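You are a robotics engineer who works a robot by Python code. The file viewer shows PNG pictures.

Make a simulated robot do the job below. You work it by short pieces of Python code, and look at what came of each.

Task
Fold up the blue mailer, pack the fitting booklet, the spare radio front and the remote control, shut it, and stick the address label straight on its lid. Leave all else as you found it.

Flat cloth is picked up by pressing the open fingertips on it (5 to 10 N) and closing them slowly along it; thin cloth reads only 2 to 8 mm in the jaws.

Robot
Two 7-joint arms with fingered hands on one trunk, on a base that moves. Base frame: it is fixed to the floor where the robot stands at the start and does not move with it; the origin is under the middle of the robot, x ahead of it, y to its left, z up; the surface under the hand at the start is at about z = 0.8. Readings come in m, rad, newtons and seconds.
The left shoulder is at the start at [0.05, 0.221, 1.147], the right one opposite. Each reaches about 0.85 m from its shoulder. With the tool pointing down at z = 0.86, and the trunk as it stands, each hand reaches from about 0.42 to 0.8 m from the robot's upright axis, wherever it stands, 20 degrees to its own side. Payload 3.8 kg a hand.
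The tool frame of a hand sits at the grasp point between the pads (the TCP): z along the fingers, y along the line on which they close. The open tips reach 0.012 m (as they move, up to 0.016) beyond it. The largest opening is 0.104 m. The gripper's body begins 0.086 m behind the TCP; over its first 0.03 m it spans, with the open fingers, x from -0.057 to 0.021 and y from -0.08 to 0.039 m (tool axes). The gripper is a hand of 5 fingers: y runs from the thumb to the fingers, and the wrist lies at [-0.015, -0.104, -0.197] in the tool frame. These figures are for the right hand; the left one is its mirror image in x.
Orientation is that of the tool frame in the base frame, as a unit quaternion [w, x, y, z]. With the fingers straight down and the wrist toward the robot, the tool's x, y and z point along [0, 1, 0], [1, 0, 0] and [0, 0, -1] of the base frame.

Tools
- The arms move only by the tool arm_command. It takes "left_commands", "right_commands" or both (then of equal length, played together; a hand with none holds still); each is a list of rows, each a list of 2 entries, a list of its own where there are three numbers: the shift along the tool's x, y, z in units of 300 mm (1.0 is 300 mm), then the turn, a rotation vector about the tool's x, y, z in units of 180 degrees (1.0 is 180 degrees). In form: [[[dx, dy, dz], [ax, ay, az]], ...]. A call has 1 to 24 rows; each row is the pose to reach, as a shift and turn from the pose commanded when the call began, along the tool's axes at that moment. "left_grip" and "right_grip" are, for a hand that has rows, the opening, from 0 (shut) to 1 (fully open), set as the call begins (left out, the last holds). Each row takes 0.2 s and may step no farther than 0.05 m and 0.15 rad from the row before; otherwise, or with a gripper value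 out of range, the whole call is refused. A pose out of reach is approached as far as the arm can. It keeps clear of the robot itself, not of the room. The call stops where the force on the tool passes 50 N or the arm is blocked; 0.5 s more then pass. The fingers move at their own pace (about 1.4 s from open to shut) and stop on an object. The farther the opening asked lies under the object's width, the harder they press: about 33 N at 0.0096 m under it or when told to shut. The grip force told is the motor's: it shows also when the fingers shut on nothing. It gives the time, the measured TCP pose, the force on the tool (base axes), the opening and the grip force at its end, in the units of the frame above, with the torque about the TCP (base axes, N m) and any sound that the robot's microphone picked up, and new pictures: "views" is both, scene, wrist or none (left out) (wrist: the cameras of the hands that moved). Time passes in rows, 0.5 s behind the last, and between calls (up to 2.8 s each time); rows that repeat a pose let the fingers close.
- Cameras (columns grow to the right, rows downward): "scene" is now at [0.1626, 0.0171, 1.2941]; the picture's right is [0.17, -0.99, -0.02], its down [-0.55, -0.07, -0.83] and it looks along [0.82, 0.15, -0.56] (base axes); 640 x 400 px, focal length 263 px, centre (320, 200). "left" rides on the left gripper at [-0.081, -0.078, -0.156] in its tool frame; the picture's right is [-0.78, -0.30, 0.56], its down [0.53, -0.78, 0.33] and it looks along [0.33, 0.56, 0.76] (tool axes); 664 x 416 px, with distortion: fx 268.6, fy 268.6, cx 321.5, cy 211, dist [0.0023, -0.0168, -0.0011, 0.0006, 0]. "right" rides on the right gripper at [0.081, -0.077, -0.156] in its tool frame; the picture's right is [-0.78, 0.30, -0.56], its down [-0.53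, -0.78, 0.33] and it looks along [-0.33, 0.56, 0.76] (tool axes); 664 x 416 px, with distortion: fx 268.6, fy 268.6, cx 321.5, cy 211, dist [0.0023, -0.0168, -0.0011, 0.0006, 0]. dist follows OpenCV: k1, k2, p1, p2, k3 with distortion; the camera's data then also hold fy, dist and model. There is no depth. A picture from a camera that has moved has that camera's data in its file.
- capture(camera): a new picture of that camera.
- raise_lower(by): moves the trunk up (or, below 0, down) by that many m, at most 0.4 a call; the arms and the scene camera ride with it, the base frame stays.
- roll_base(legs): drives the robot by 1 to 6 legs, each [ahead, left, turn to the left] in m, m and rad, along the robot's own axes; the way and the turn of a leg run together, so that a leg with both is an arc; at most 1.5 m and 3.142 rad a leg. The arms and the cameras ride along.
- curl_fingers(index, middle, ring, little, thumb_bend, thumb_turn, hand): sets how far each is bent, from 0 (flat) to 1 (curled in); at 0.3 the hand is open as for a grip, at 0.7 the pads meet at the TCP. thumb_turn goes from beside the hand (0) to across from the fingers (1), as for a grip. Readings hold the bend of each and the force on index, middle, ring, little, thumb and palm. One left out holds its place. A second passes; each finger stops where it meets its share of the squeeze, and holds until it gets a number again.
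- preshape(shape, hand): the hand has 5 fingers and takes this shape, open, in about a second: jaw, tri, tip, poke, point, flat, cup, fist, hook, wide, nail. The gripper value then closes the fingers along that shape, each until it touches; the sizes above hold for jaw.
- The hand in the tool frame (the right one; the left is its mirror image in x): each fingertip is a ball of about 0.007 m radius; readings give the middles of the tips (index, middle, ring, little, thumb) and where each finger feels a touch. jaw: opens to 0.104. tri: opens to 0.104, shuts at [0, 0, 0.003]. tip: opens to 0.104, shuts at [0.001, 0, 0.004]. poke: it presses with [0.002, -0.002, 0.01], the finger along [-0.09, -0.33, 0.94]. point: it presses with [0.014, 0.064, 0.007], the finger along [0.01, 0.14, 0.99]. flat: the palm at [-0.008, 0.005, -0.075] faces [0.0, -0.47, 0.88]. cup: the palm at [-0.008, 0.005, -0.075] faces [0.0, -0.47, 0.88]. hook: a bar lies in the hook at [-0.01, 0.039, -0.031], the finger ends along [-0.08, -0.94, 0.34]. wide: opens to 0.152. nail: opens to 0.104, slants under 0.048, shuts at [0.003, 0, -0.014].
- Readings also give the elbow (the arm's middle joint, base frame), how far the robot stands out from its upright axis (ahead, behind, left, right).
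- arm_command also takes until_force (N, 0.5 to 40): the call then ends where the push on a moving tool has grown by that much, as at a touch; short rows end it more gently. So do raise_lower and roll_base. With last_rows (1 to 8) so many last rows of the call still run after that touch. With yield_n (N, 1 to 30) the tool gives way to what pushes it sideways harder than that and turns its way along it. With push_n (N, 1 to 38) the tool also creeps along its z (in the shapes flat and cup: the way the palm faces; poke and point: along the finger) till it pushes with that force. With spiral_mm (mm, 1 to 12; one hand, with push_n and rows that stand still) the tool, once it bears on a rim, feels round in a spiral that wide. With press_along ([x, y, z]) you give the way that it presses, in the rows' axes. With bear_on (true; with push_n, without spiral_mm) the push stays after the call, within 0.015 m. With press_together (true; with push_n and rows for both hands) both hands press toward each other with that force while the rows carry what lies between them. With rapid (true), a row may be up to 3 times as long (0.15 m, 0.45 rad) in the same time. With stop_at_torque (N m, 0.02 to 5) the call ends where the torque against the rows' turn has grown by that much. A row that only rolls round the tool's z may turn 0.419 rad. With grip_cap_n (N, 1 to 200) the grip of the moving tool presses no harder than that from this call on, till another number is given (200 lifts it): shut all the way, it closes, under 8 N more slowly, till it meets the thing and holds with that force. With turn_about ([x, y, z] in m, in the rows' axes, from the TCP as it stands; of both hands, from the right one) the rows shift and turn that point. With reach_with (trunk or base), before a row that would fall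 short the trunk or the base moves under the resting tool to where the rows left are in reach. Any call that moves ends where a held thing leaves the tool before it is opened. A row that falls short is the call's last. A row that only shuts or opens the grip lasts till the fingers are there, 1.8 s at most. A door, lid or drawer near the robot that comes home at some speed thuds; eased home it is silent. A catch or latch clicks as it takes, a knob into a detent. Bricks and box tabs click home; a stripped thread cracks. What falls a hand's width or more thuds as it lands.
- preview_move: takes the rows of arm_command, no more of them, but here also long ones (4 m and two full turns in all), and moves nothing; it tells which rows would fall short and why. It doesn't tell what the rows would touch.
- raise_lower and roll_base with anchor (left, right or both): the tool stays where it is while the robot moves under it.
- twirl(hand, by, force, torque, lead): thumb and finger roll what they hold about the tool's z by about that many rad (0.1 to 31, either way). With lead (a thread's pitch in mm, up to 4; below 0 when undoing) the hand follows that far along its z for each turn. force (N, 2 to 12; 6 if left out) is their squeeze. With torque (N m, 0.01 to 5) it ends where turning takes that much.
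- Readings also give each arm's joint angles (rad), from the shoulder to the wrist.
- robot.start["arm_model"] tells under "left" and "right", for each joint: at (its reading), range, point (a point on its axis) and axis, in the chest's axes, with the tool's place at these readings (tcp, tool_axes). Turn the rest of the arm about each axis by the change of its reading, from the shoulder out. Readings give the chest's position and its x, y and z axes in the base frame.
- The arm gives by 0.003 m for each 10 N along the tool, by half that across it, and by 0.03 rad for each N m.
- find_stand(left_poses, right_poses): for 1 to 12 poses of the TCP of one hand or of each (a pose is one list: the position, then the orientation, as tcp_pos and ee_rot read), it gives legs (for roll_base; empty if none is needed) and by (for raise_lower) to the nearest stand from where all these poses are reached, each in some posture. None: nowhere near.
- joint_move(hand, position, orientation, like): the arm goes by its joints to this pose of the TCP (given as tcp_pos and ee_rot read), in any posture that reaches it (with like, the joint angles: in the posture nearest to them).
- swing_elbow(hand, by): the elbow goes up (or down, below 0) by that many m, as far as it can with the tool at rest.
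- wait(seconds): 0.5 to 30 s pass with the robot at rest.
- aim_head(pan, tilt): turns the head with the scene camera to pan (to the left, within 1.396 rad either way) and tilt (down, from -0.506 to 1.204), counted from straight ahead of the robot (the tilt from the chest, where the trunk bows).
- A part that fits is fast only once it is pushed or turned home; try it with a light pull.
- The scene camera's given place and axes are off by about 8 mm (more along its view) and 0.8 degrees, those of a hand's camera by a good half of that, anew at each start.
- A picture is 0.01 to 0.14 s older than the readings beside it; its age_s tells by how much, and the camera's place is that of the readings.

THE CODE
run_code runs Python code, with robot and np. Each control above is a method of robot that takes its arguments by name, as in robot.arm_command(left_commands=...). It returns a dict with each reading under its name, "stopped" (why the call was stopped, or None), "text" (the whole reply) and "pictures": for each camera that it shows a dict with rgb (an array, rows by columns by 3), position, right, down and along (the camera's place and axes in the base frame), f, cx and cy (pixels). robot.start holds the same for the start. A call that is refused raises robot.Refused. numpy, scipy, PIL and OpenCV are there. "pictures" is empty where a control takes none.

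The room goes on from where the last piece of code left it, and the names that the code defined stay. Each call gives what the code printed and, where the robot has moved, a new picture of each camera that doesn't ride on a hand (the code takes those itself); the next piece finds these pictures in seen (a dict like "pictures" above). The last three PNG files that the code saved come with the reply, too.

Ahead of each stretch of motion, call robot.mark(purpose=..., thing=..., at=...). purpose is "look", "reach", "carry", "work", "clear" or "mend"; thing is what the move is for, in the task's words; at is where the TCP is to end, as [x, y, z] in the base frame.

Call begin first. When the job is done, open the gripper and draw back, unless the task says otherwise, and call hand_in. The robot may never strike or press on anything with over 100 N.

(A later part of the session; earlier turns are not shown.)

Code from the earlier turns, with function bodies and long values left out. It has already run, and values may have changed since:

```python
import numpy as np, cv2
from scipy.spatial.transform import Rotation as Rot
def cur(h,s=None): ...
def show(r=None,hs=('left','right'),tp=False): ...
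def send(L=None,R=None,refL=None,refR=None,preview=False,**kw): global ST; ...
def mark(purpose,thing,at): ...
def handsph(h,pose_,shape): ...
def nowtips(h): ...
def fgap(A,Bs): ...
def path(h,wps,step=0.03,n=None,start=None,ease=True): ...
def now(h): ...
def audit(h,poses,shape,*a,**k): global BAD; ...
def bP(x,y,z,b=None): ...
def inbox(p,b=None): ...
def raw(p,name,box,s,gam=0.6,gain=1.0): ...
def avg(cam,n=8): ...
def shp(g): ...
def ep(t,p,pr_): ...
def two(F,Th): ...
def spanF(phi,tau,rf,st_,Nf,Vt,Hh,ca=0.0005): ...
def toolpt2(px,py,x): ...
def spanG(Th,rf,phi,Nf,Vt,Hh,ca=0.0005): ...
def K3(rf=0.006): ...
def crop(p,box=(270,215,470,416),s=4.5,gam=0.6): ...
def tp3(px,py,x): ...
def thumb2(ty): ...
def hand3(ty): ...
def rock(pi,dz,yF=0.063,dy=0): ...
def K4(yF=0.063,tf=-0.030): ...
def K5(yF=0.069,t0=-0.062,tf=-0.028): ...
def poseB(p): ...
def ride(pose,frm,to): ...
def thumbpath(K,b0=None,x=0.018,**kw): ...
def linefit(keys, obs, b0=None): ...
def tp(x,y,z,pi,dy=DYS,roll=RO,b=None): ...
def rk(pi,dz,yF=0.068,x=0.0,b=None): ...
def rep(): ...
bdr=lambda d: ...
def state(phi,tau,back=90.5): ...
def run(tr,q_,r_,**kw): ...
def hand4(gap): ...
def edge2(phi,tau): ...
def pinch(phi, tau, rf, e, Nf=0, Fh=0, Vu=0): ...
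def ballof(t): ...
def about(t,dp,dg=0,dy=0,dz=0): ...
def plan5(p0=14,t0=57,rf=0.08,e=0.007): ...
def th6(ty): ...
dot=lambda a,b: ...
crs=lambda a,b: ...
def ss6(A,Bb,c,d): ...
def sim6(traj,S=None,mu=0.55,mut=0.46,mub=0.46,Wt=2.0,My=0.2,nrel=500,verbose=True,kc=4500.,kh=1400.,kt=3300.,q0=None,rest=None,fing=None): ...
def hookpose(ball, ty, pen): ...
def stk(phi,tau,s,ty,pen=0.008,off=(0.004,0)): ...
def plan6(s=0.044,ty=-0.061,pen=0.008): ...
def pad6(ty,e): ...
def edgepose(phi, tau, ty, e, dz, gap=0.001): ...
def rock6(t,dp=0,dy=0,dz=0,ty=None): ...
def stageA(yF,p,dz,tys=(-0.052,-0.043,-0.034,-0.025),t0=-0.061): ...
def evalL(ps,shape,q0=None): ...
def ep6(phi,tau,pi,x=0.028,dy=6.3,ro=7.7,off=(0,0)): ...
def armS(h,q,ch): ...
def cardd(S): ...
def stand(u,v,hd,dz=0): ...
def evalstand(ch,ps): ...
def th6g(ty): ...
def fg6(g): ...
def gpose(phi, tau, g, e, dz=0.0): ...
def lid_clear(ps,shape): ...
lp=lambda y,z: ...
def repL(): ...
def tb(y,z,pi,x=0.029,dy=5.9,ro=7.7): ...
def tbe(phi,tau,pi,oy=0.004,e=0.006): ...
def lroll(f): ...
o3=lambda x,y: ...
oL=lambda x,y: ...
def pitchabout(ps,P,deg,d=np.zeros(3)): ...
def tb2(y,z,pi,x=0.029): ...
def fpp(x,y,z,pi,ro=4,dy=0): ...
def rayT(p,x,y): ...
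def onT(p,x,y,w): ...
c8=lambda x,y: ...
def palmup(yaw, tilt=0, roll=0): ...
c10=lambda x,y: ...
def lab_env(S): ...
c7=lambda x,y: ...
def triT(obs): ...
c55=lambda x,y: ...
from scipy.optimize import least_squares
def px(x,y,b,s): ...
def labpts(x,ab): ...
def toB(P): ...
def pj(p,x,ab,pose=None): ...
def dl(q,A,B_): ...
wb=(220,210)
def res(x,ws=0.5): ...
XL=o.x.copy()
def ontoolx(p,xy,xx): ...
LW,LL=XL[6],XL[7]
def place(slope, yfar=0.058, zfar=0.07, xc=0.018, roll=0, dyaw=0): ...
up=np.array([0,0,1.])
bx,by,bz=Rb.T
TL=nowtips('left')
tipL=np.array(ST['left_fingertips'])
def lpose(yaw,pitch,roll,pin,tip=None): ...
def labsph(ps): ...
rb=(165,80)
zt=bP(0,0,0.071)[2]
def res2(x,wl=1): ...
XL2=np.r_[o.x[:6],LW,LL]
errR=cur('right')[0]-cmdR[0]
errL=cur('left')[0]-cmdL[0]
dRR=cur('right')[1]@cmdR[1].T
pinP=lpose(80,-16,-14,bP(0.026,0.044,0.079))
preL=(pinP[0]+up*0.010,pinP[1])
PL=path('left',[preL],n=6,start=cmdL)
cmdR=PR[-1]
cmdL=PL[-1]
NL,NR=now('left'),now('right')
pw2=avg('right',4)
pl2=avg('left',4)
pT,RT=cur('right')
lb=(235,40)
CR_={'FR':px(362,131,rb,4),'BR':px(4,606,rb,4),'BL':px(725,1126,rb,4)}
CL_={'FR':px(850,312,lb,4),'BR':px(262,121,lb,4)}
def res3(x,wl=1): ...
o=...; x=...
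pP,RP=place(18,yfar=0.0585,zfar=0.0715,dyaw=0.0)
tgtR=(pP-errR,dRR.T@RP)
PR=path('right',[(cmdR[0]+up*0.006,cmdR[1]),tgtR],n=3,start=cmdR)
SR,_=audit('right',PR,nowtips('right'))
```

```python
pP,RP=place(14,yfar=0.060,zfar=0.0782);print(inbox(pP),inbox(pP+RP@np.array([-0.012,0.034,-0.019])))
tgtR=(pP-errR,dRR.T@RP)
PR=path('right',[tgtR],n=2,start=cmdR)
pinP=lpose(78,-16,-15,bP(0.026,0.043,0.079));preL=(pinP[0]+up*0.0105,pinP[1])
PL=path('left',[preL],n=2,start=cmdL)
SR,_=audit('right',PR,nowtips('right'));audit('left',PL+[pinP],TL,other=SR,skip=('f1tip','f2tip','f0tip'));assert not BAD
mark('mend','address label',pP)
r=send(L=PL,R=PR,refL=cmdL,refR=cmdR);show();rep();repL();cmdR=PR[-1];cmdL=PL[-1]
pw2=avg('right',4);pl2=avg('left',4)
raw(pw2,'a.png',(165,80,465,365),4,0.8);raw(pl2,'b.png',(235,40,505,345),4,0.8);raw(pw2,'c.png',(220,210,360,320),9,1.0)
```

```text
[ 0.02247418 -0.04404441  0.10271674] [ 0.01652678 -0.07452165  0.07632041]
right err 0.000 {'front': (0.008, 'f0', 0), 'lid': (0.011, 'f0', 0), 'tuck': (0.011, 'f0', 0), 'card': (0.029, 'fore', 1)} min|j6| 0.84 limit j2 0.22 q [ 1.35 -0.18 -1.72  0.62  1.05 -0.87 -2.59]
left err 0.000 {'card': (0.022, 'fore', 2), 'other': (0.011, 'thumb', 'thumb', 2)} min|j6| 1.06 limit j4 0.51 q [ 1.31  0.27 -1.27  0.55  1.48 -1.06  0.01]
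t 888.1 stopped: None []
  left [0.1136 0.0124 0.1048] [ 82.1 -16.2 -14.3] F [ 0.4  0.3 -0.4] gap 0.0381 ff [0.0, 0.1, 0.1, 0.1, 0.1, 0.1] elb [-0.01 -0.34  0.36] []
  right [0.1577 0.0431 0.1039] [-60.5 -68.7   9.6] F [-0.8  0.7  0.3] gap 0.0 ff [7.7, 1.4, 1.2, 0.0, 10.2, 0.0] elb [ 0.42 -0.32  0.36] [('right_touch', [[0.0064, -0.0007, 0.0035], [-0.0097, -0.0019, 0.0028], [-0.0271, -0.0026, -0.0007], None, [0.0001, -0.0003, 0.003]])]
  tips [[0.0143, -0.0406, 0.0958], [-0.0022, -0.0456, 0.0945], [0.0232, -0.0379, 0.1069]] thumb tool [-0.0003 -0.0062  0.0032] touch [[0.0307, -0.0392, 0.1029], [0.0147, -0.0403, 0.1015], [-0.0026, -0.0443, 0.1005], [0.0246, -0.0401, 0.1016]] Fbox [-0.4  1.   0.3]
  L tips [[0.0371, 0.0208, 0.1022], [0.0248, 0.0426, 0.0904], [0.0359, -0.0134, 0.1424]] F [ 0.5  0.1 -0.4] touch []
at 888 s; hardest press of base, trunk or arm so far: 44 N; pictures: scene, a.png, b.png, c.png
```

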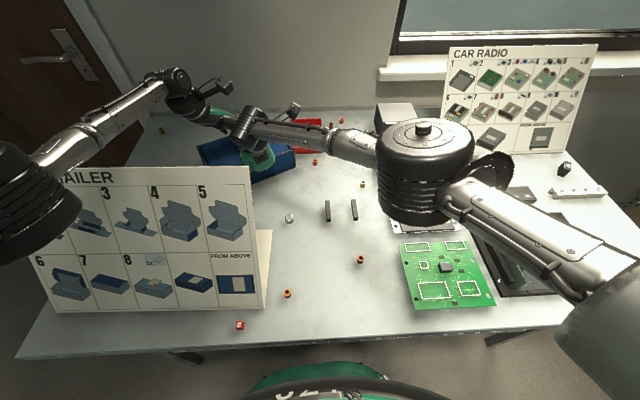

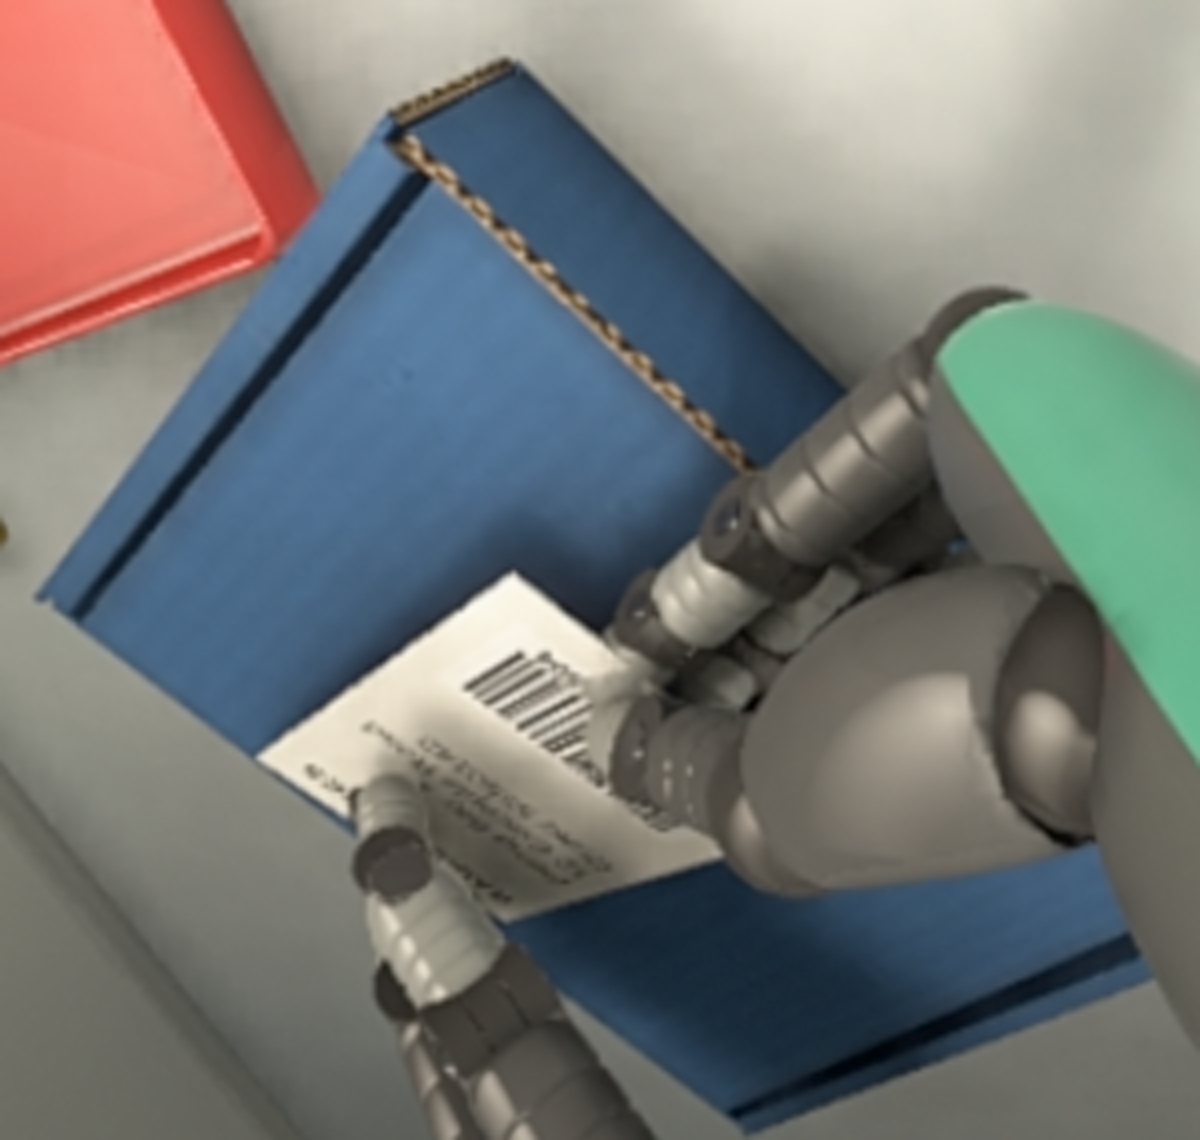

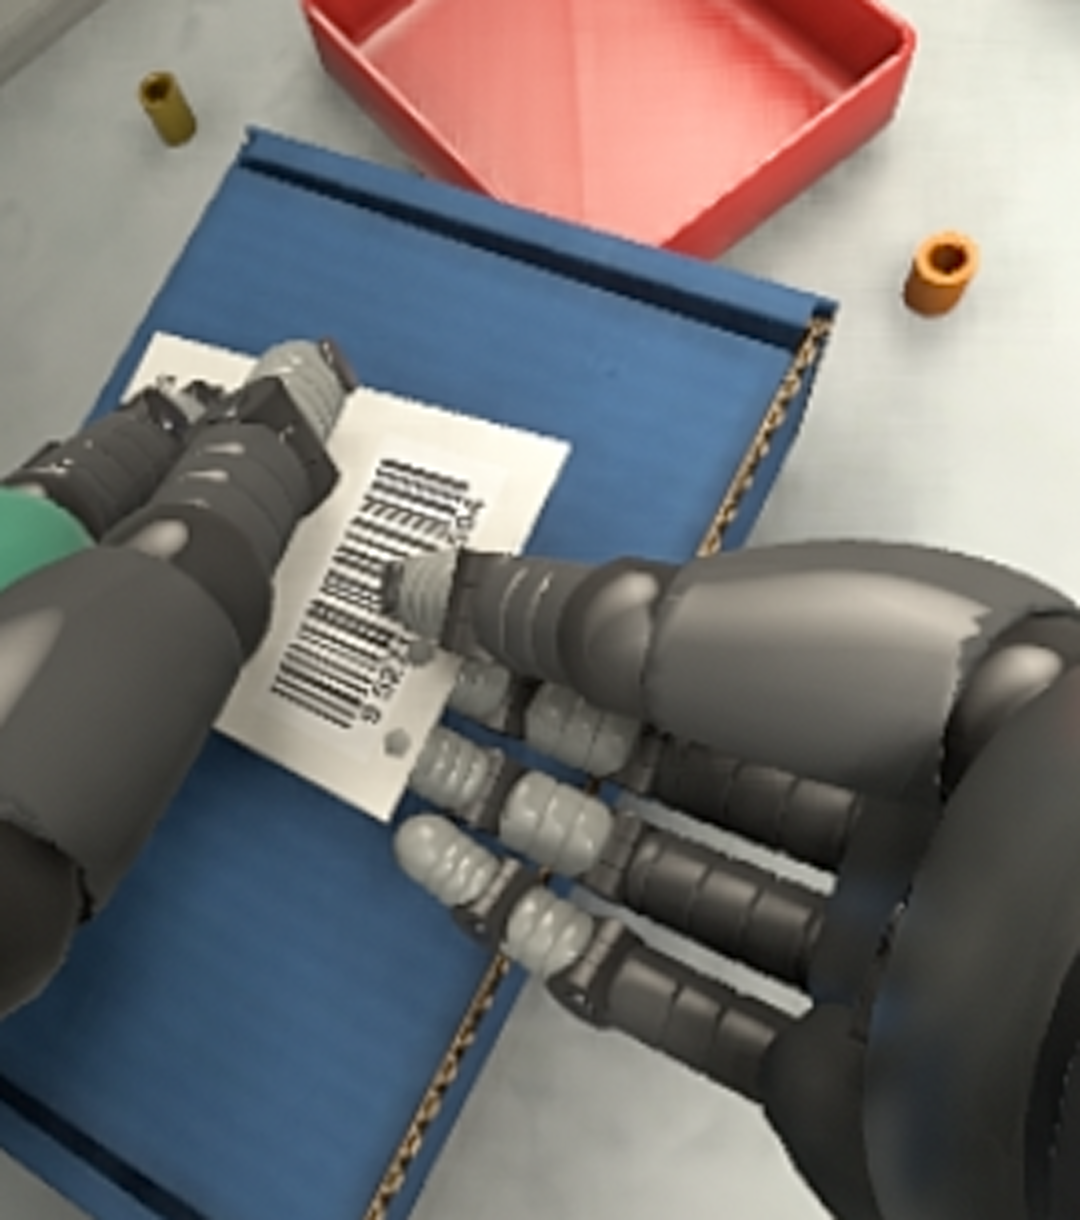

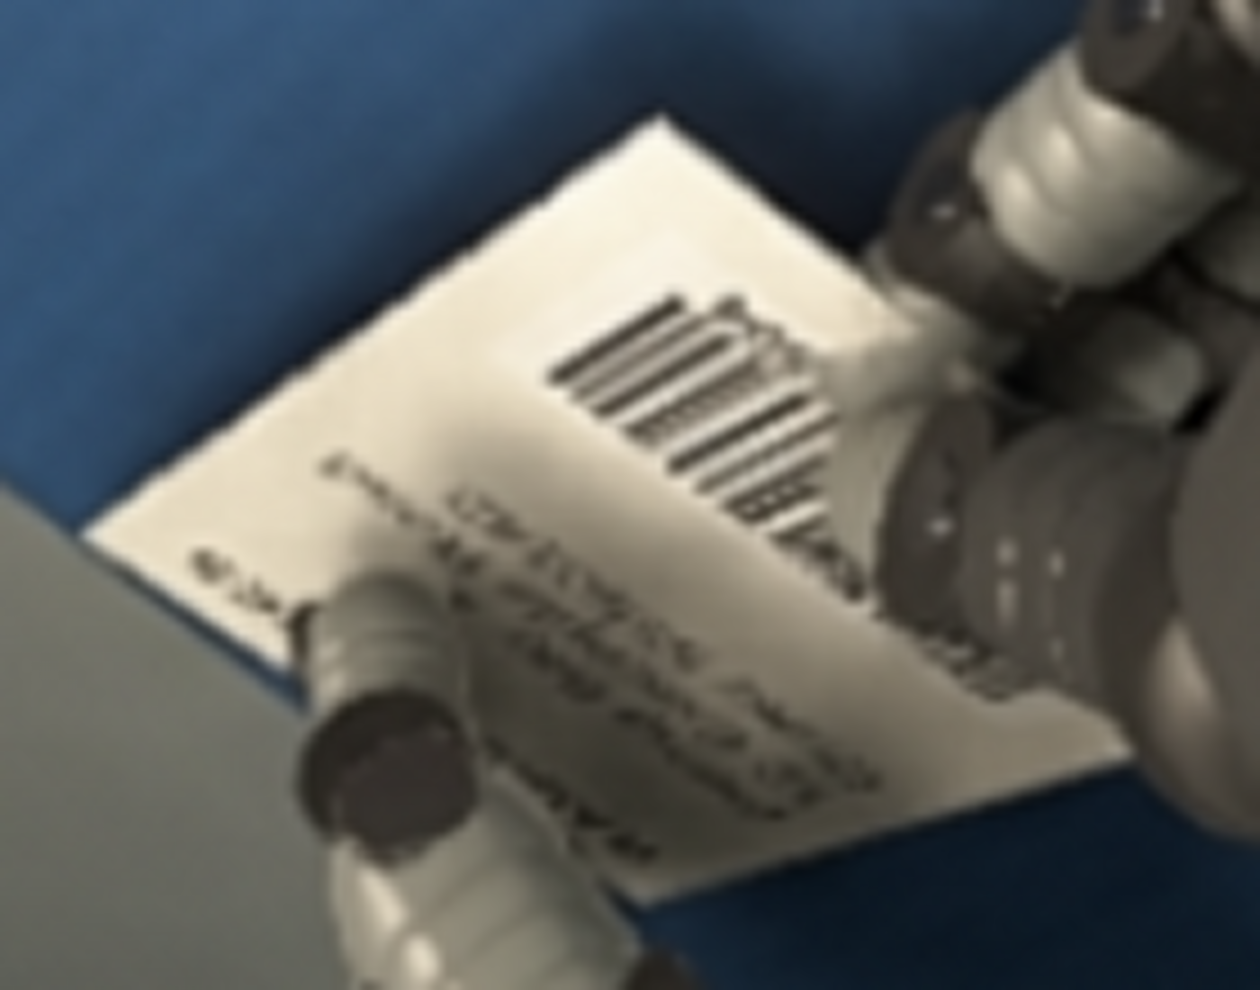

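```python
pT,RT=cur('right')
def labfit(Rc,Re,Lc,Le,wl=0.4):
    def f(x):
        x=np.r_[x[:6],LW,LL,x[6:]];r=[];off=x[8:10]
        for ab,q in Rc: r+=list(pj(pw2,x,[ab])[0]-q)
        for a,b,q in Re: c=pj(pw2,x,[a,b]);r.append(dl(q,c[0],c[1]))
        for ab,q in Lc: r+=list(wl*(pj(pl2,x,[ab])[0]+off-q))
        for a,b,q in Le: c=pj(pl2,x,[a,b]);r.append(wl*dl(q-off,c[0],c[1]))
        return np.array(r+list(off*0.1))
    o=least_squares(f,np.r_[XL[:6],0,0],x_scale=[.01]*3+[.1]*3+[1,1]);x=np.r_[o.x[:6],LW,LL]
    C=np.array([inbox(q) for q in pT+labpts(x,[(1,0),(1,1),(-1,1),(-1,0)])@RT.T]);d=C[1]+C[2]-C[0]-C[3]
    print(x[:3].round(4),np.degrees(x[3:6]).round(1),o.x[6:].round(1),abs(o.fun).max().round(1),'yaw',np.degrees(np.arctan2(-d[0],d[1])).round(2));print(C.round(4));return x
XL4=labfit([((1,0),px(662,112,wb,9)),((1,1),px(77,535,wb,9)),((-1,1),px(638,910,wb,9))],[((-1,.15),(-1,.05),px(1132,758,wb,9)),((.2,0),(.4,0),px(868,276,wb,9))],
 [((1,0),px(573,442,lb,4)),((-1,0),px(388,823,lb,4)),((1,1),px(156,332,lb,4))],[((-1,0),(-1,1),px(218,729,lb,4))])
for k,v in {'FR':px(388,117,rb,4),'BR':px(35,598,rb,4),'BL':px(747,1136,rb,4)}.items(): print('r',k,inbox(onT(pw2,*v,zt)).round(4))
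```

```text
[-0.0033 -0.0007 -0.0069] [7.4 1.  6.6] [ 1.2 -2.2] 0.3 yaw -0.55
[[ 0.059  -0.0492  0.1074]
 [ 0.0601  0.0614  0.0808]
 [-0.0158  0.061   0.0759]
 [-0.0168 -0.0496  0.1026]]
r FR [ 0.1225 -0.0752  0.071 ]
r BR [0.1219 0.0764 0.071 ]
r BL [-0.12   0.076  0.071]
at 888 s; hardest press of base, trunk or arm so far: 44 N; pictures: none, as the robot has not moved
```

```python
mark('work','address label',pinP[0])
dn=(cmdL[1].T@(-up)).tolist()
r=send(L=[cmdL]*8,refL=cmdL,push_n=3,press_along=dn,bear_on=True);show();rep();repL()
print([l for l in r['text'].split('\n') if 'push' in l.lower() or 'sound' in l.lower()])
NL,NR=now('left'),now('right');print(cardd(NL),cardd(NR),fgap(NL,NR))
pw2=avg('right',4);pl2=avg('left',4)
raw(pw2,'a.png',(165,80,465,365),4,0.8);raw(pl2,'b.png',(235,40,505,345),4,0.8);raw(pw2,'c.png',(220,210,360,320),9,1.0)
```

```text
t 889.9 stopped: None []
  left [0.1142 0.0126 0.0971] [ 82.  -16.3 -14.3] F [-0.1 -0.3  3.3] gap 0.0381 ff [0.0, 1.7, 0.0, 0.1, 0.0, 0.0] elb [ 0.   -0.34  0.36] [('left_mean force', [-0.36, 0.16, 0.82]), ('left_touch', [None, [0.0103, 0.108, -0.0153], None, None, None])]
  right [0.1578 0.0431 0.1036] [-60.6 -68.7   9.5] F [0.  1.2 0. ] gap 0.0 ff [8.8, 1.3, 0.6, 0.0, 10.1, 0.0] elb [ 0.42 -0.32  0.36] [('right_mean force', [-0.1, 0.29, -0.38]), ('right_touch', [[0.0066, 0.0007, 0.0045], [-0.0095, -0.0025, 0.0033], [-0.0261, -0.0052, -0.0016], None, [0.0005, -0.0005, 0.0022]])]
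  tips [[0.0139, -0.0417, 0.0969], [-0.002, -0.0448, 0.0968], [0.0233, -0.038, 0.1066]] thumb tool [-0.0003 -0.0062  0.0032] touch [[0.0313, -0.0388, 0.1009], [0.0149, -0.0397, 0.1016], [-0.002, -0.0442, 0.1031], [0.0251, -0.0409, 0.1019]] Fbox [0.5 1.  0. ]
  L tips [[0.0378, 0.0206, 0.0943], [0.0266, 0.0423, 0.0828], [0.0367, -0.0136, 0.1345]] F [-0.2 -0.2  3.3] touch [[0.0277, 0.0415, 0.0778]]
[]
(0.024, 'fore') (0.03, 'fore') (0.013, 'cam', 'wrist')
at 890 s; hardest press of base, trunk or arm so far: 44 N; pictures: scene, a.png, b.png, c.png
```

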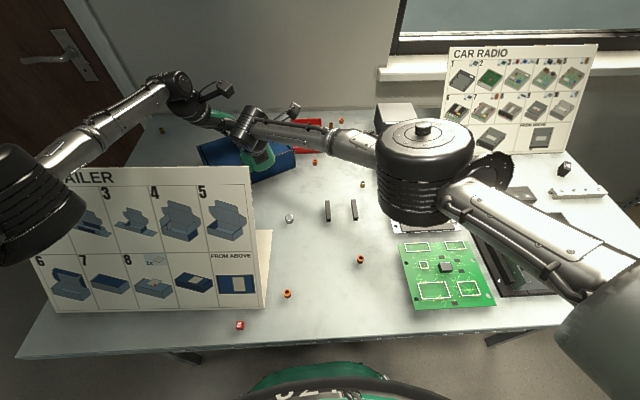

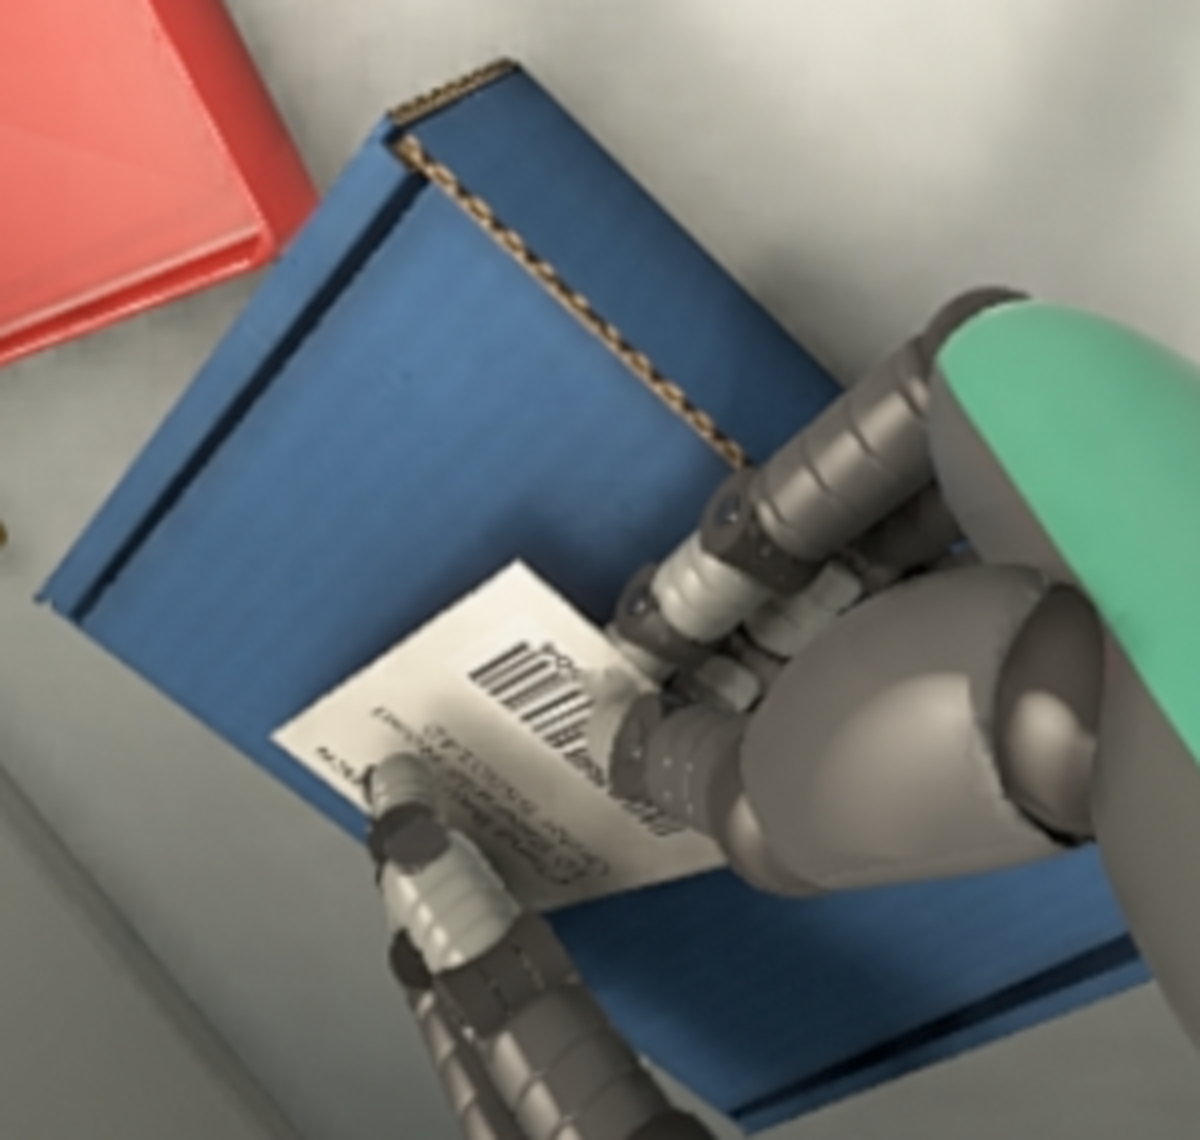

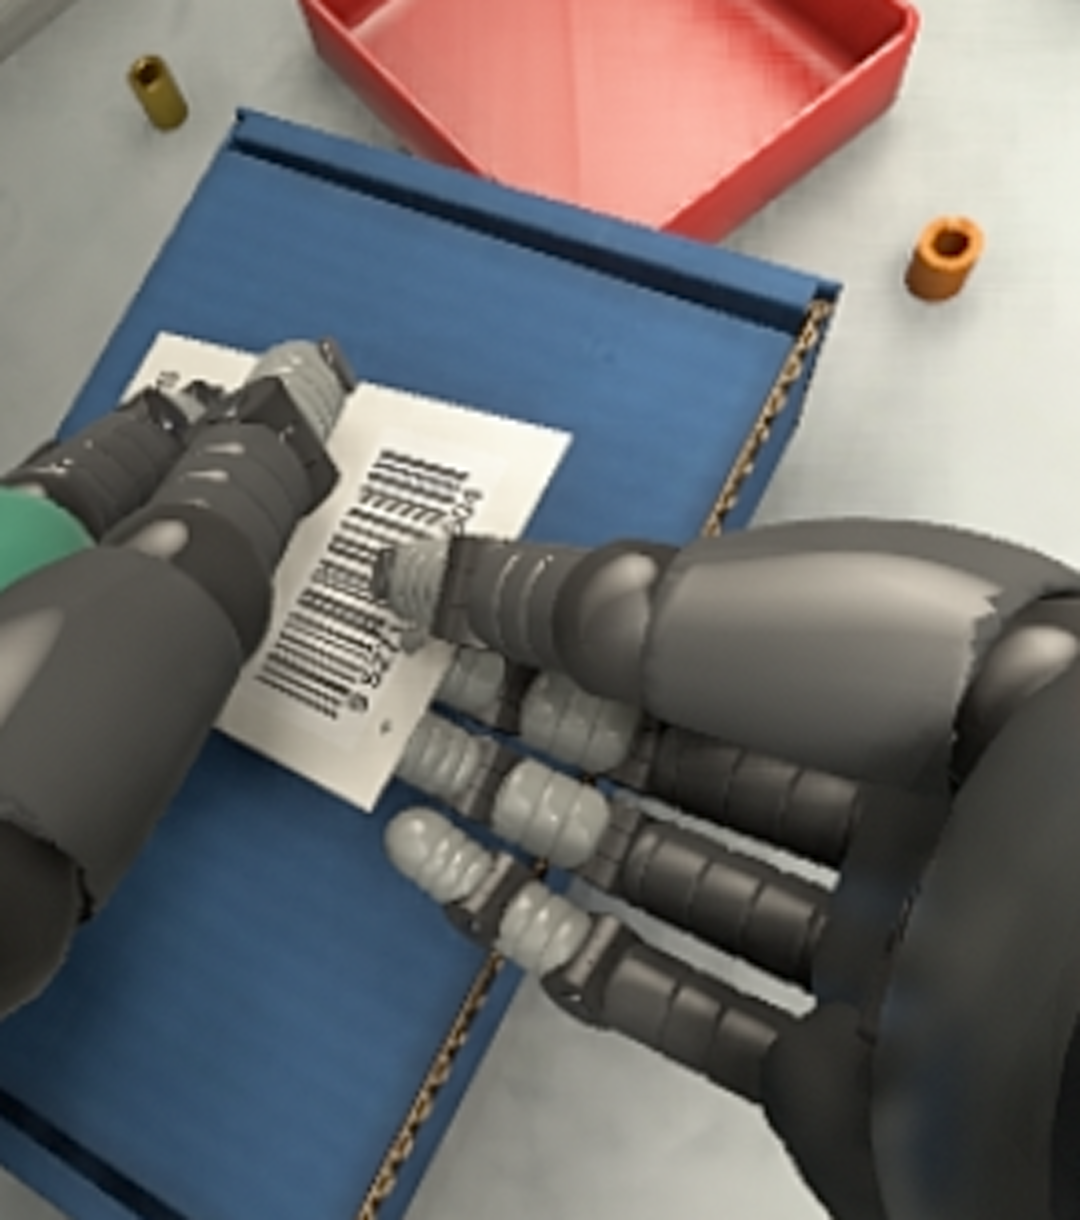

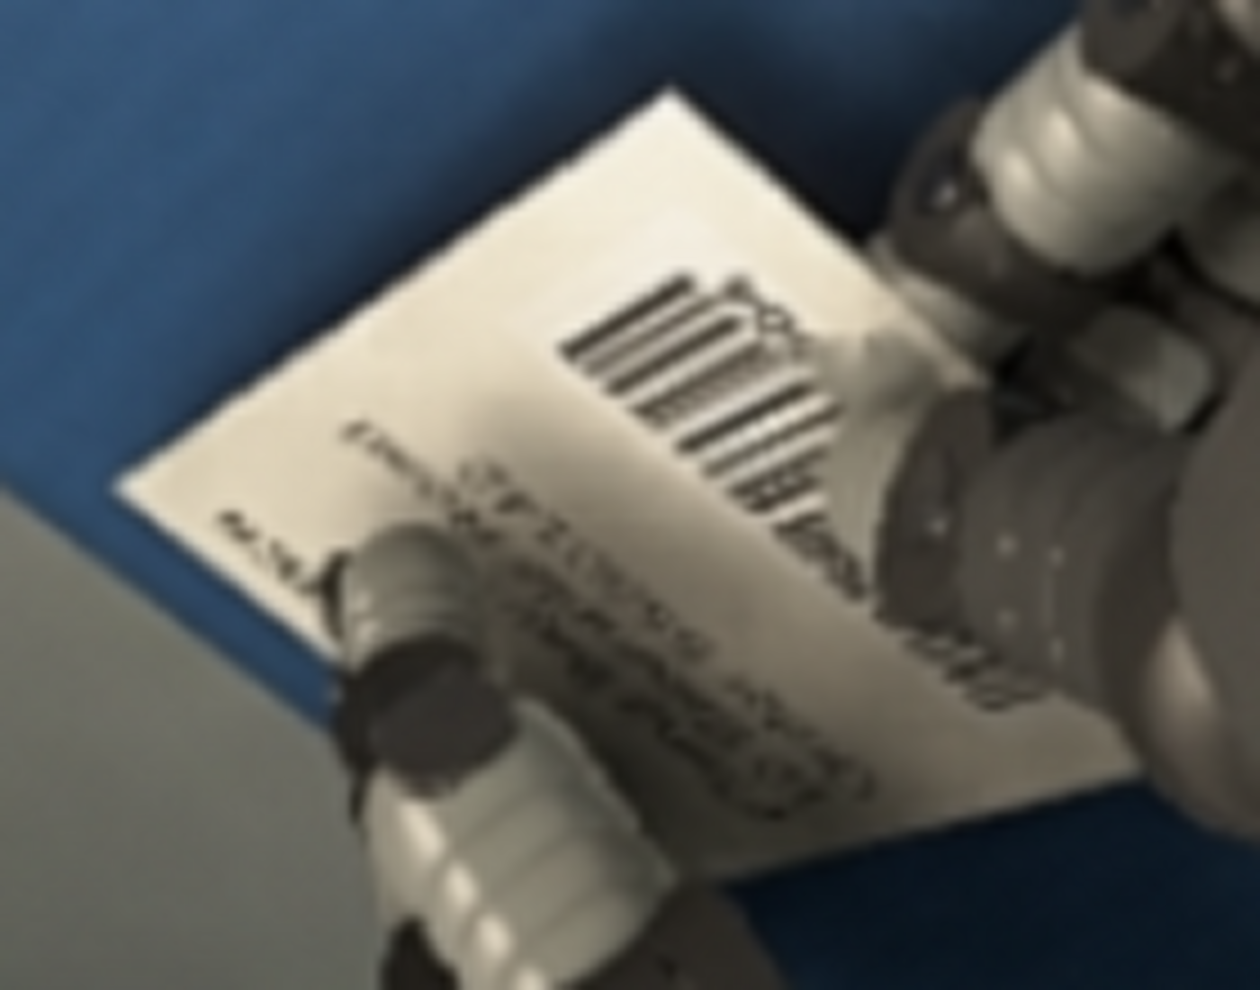

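```python
pT,RT=cur('right')
XL5=labfit([((1,0),px(672,83,wb,9)),((1,1),px(107,487,wb,9))],[((-1,.15),(-1,.05),px(1140,778,wb,9)),((-1,.7),(-1,.6),px(735,882,wb,9)),((.2,0),(.4,0),px(868,255,wb,9)),((.4,1),(.6,1),px(335,662,wb,9))],
 [((1,0),px(574,434,lb,4)),((-1,0),px(372,812,lb,4)),((1,1),px(161,332,lb,4))],[((-1,0),(-1,1),px(218,728,lb,4))])
# the same in the left picture alone, against the mailer's own edges
a,b=[onT(pl2,*px(*q,lb,4),zt) for q in ((843,285),(239,109))];print('side edge',inbox(a).round(4),inbox(b).round(4))
a,b=[onT(pl2,*px(*q,lb,4),bP(0,0,z_)[2]) for q,z_ in (((574,434),0.1045),((161,332),0.0715))];print('label edge',inbox(a).round(4),inbox(b).round(4))
a=onT(pl2,*px(372,812,lb,4),bP(0,0,0.1045)[2]);print(inbox(a).round(4))
print(r['text'])
```

```text
[-0.0028 -0.0012 -0.0072] [ 5.6  0.5 11.3] [ 1.4 -1.3] 0.4 yaw -0.55
[[ 0.0596 -0.0501  0.1046]
 [ 0.0606  0.0595  0.0744]
 [-0.0153  0.0607  0.0758]
 [-0.0164 -0.049   0.106 ]]
side edge [ 0.1239 -0.077   0.071 ] [0.1232 0.0725 0.071 ]
label edge [ 0.0605 -0.05    0.1045] [0.0626 0.0598 0.0715]
[-0.0147 -0.049   0.1045]
t: 889.9
left_tcp_pos: [0.7988, -0.0496, 0.8971]
left_ee_rot: [0.069, 0.344, 0.92, -0.174]
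left_ft_force: [-0.2, -0.2, 3.3]
left_mean force: [-0.36, 0.16, 0.82]
left_still pressing with: 3
left_torque: [0.14, -0.09, -0.02]
left_finger_gap: 0.0381
left_gripper_force: 0.1
left_shape: fingers
left_bend: [0.02, 0.0, 0.0, 0.01, 0.7, 0.0]
left_finger forces: [0.0, 1.7, 0.0, 0.1, 0.0, 0.0]
left_fingertips: [[-0.0133, 0.0938, -0.0226], [0.0104, 0.1066, -0.0203], [0.0335, 0.0969, -0.0235], [0.0547, 0.0749, -0.0357], [-0.0409, 0.0564, -0.0475]]
left_touch: [-, [0.0103, 0.108, -0.0153], -, -, -]
left_joint angles: [1.306, 0.311, -1.272, 0.62, 1.47, -1.059, 0.049]
left_elbow: [0.5183, -0.2966, 1.1585]
right_tcp_pos: [0.8519, -0.0459, 0.9036]
right_ee_rot: [-0.561, 0.823, 0.036, 0.076]
right_ft_force: [0.6, 1.0, 0.0]
right_mean force: [-0.1, 0.29, -0.38]
right_torque: [0.03, 0.03, -0.03]
right_finger_gap: 0.0
right_gripper_force: 12.1
right_shape: wide
right_bend: [0.69, 0.71, 0.72, 0.72, 0.7, 1.0]
right_finger forces: [8.8, 1.3, 0.6, 0.0, 10.1, 0.0]
right_fingertips: [[0.0061, 0.005, 0.0053], [-0.0113, 0.0024, 0.0031], [-0.0272, 0.0008, 0.0001], [-0.0431, 0.0019, -0.0119], [-0.0003, -0.0062, 0.0032]]
right_touch: [[0.0066, 0.0007, 0.0045], [-0.0095, -0.0025, 0.0033], [-0.0261, -0.0052, -0.0016], -, [0.0005, -0.0005, 0.0022]]
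right_joint angles: [1.347, -0.173, -1.724, 0.639, 1.037, -0.871, -2.571]
right_elbow: [0.8917, -0.4916, 1.161]
left joints allow a turn about the tool's z of: [0.175, -0.873]
trunk travel left (down, up): [-0.315, 0.141]
robot x, y, heading: [0.6334, -0.695, 1.102]
stands out: [0.767, 0.361, 0.353, 0.319]
chest position: [0.6244, -0.7048, 1.2444]
chest axes: [[0.4534, 0.8896, -0.054], [-0.891, 0.4541, -0.0001], [0.0245, 0.0481, 0.9985]]
head pan, tilt: [-0.122, 0.85]
hardest press of base, trunk or arm so far: 44 N
stops so far: 1
at 890 s; hardest press of base, trunk or arm so far: 44 N; pictures: none, as the robot has not moved
```

```python
p1=cmdR[0]+up*0.003
PR=[(cmdR[0]+up*0.002,cmdR[1]),(p1,cmdR[1]),(p1,cmdR[1])]+[(p1-by*d+bx*e-up*z_,cmdR[1]) for d,e,z_ in ((0.003,0,0),(0.008,0,0),(0.014,0,0.0005),(0.020,0.002,0.001),(0.026,0.007,0.001),(0.030,0.014,0.001))]
SR,_=audit('right',PR,shp(0.012),other=now('left'));assert not BAD
mark('clear','address label',PR[-1][0])
r=send(R=PR,refR=cmdR,right_grip=0.07);show();rep();repL();print(r.get('left_still pressing with'),[l for l in r['text'].split('\n') if 'sound' in l.lower()])
if not r['stopped']: cmdR=PR[-1]
pw2=avg('right',4);pl2=avg('left',4)
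raw(pw2,'a.png',(165,80,465,365),4,0.8);raw(pl2,'b.png',(235,40,505,345),4,0.8)
```

```text
right err 0.000 {'front': (0.006, 'f2', 0), 'lid': (0.005, 'f2', 0), 'tuck': (0.006, 'f2', 0), 'card': (0.01, 'wrist', 7), 'other': (0.005, 'thumb', 'thumb', 1)} min|j6| 0.88 limit j2 0.24 q [ 1.39  0.02 -1.76  0.97  0.96 -0.92 -2.41]
Traceback (most recent call last):
  File "code654", line 3, in <module>
    SR,_=audit('right',PR,shp(0.012),other=now('left'));assert not BAD
                                                               ^^^^^^^
AssertionError
at 890 s; hardest press of base, trunk or arm so far: 44 N; pictures: none, as the robot has not moved
```

```python
NL=now('left')
print([(n,inbox(c).round(3).tolist(),r_) for c,r_,n in NL if n.startswith('th')])
for sh in (nowtips('right'),shp(0.012)):
    S=handsph('right',PR[1],sh);print([(n,inbox(c).round(3).tolist(),r_) for c,r_,n in S if n.startswith('th')],fgap(S,NL))
```

```text
[('thenar', [-0.055, -0.047, 0.195], 0.018), ('thenar', [-0.036, -0.04, 0.182], 0.018), ('thenar', [-0.017, -0.033, 0.169], 0.018), ('thumb', [-0.006, -0.029, 0.162], 0.011), ('thumb', [0.005, -0.025, 0.155], 0.011), ('thumb', [0.016, -0.021, 0.148], 0.011), ('thumbtip', [0.027, -0.017, 0.141], 0.0085), ('thumbtip', [0.037, -0.014, 0.134], 0.0085)]
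[('thenar', [0.015, -0.117, 0.177], 0.018), ('thenar', [0.016, -0.097, 0.167], 0.018), ('thenar', [0.016, -0.077, 0.157], 0.018), ('thumb', [0.017, -0.068, 0.148], 0.011), ('thumb', [0.018, -0.058, 0.14], 0.011), ('thumb', [0.019, -0.049, 0.132], 0.011), ('thumbtip', [0.02, -0.043, 0.121], 0.0085), ('thumbtip', [0.021, -0.037, 0.111], 0.0085)] (0.011, 'thumb', 'thumb')
[('thenar', [0.015, -0.117, 0.177], 0.018), ('thenar', [0.015, -0.096, 0.169], 0.018), ('thenar', [0.015, -0.076, 0.161], 0.018), ('thumb', [0.016, -0.066, 0.154], 0.011), ('thumb', [0.017, -0.056, 0.147], 0.011), ('thumb', [0.017, -0.047, 0.139], 0.011), ('thumbtip', [0.019, -0.041, 0.129], 0.0085), ('thumbtip', [0.02, -0.035, 0.118], 0.0085)] (0.005, 'thumb', 'thumb')
at 890 s; hardest press of base, trunk or arm so far: 44 N; pictures: none, as the robot has not moved
```

```python
p1=cmdR[0]+up*0.0015
PR=[(p1-by*d+bx*e-up*z_,cmdR[1]) for d,e,z_ in ((0.0,0,0.0005),(0.0,0,0),(0.001,0,0),(0.004,0,0),(0.009,0,0),(0.015,0.001,0.0005),(0.020,0.004,0.001),(0.024,0.010,0.001),(0.027,0.018,0.001))]
SR,_=audit('right',PR,nowtips('right')+np.array([[0,0.004,0]]*4+[[0,-0.004,0]]),other=now('left'));print(BAD);assert all(v[0]>0.004 for k,v in BAD)
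mark('clear','address label',PR[-1][0])
r=send(R=PR,refR=cmdR,right_grip=0.05);show();rep();repL();print(r.get('left_still pressing with'),[l for l in r['text'].split('\n') if 'sound' in l.lower()])
if not r['stopped']: cmdR=PR[-1]
pw2=avg('right',4);pl2=avg('left',4)
raw(pw2,'a.png',(165,80,465,365),4,0.8);raw(pl2,'b.png',(235,40,505,345),4,0.8)
```

```text
right err 0.000 {'front': (0.011, 'f0', 0), 'lid': (0.013, 'f2', 0), 'tuck': (0.014, 'f2', 0), 'card': (0.013, 'wrist', 7), 'other': (0.008, 'thumb', 'thumb', 1)} min|j6| 0.87 limit j2 0.23 q [ 1.38  0.01 -1.76  0.95  0.97 -0.91 -2.43]
[]
t 892.3 stopped: None []
  left [0.1146 0.0128 0.0927] [ 82.  -16.6 -14.2] F [-0.2 -0.7  0.9] gap 0.0381 ff [0.0, 0.5, 0.0, 0.1, 0.1, 0.1] elb [ 0.   -0.34  0.36] [('left_touch', [None, [0.0116, 0.1075, -0.015], None, None, None])]
  right [0.1853 0.029  0.1036] [-60.5 -68.8   9.6] F [ 1.3 -0.2  0.4] gap 0.0069 ff [0.1, 0.1, 0.0, 0.0, 0.0, 0.0] elb [ 0.48 -0.31  0.35] []
  tips [[0.0341, -0.0683, 0.0891], [0.0177, -0.0723, 0.0877], [0.0413, -0.0608, 0.1124]] thumb tool [ 0.0003 -0.0123  0.003 ] touch None Fbox [ 1.1 -0.7  0.4]
  L tips [[0.0384, 0.0205, 0.0895], [0.0266, 0.043, 0.0777], [0.0373, -0.0135, 0.1298]] F [-0.5 -0.5  0.9] touch [[0.0268, 0.0416, 0.0725]]
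3 []
at 892 s; hardest press of base, trunk or arm so far: 44 N; pictures: scene, a.png, b.png
```

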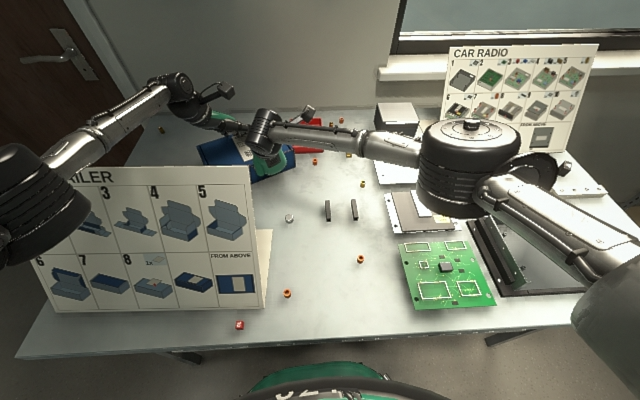

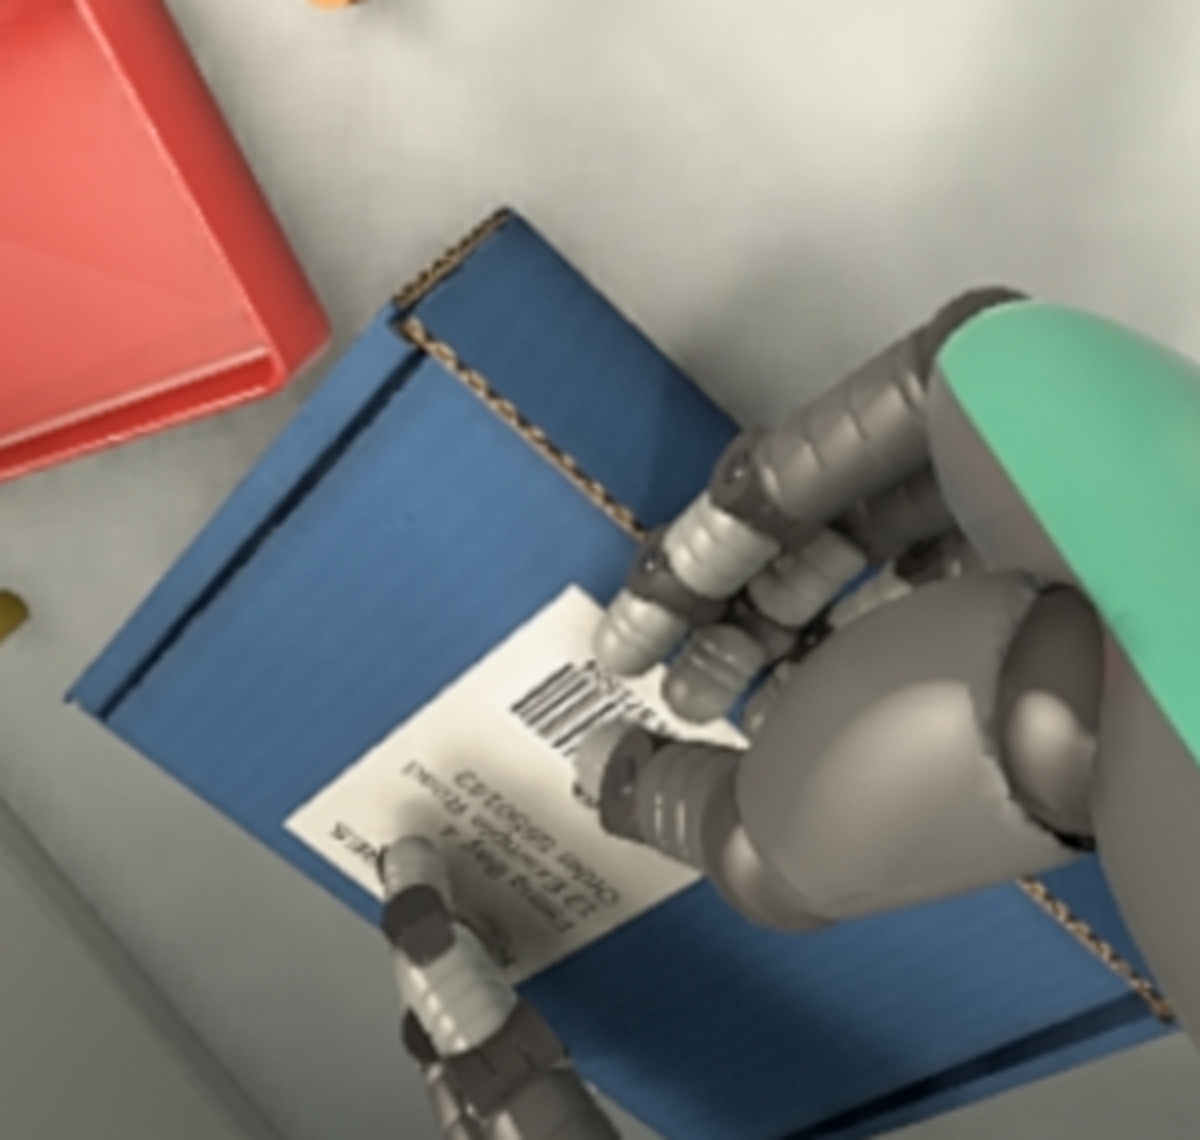

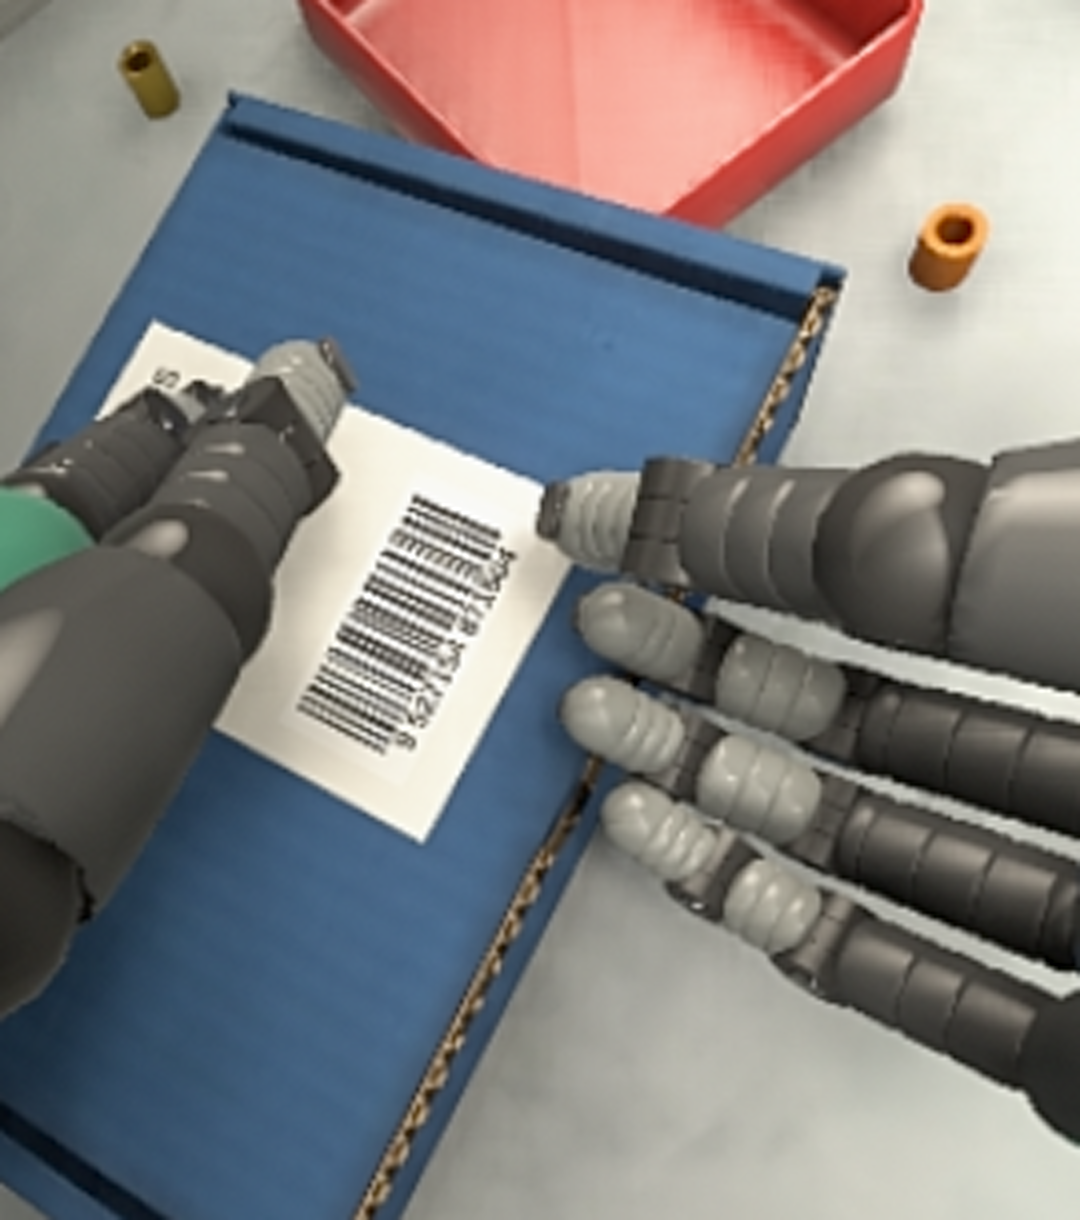

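```python
def ang(a,b): d=b-a;return round(float(np.degrees(np.arctan2(-d[0],d[1]))),2)
zl=bP(0,0,0.0715)[2]
f_=lambda p,q,b: inbox(onT(p,*px(*q,b,4),zl))
A=[f_(pl2,q,lb) for q in ((154,320),(538,481),(424,844),(216,723),(572,572),(847,272),(231,92))]
print(np.round(A,4));print('L right edge',ang(A[1],A[0]),'left edge',ang(A[2],A[3]),'near',ang(A[2],A[4])+90,'box side',ang(A[5],A[6]))
A=[f_(pw2,q,rb) for q in ((574,583),(282,826),(700,878),(520,984),(392,301),(64,698))]
print(np.round(A,4));print('R right edge',ang(A[0],A[1]),'left',ang(A[2],A[3]),'box side',ang(A[4],A[5]))
```

```text
[[ 0.064   0.0608  0.0715]
 [ 0.0614 -0.0398  0.0715]
 [-0.0149 -0.0529  0.0715]
 [-0.0128 -0.0018  0.0715]
 [ 0.0465 -0.0545  0.0715]
 [ 0.1246 -0.0765  0.0715]
 [ 0.1247  0.0738  0.0715]]
L right edge -1.48 left edge -2.36 near -1.5699999999999932 box side -0.03
[[ 0.0589 -0.0555  0.0715]
 [ 0.0585  0.0631  0.0715]
 [-0.0175 -0.0152  0.0715]
 [-0.019   0.0564  0.0715]
 [ 0.1215 -0.0756  0.0715]
 [ 0.1205  0.0742  0.0715]]
R right edge 0.19 left 1.2 box side 0.4
at 892 s; hardest press of base, trunk or arm so far: 44 N; pictures: none, as the robot has not moved
```

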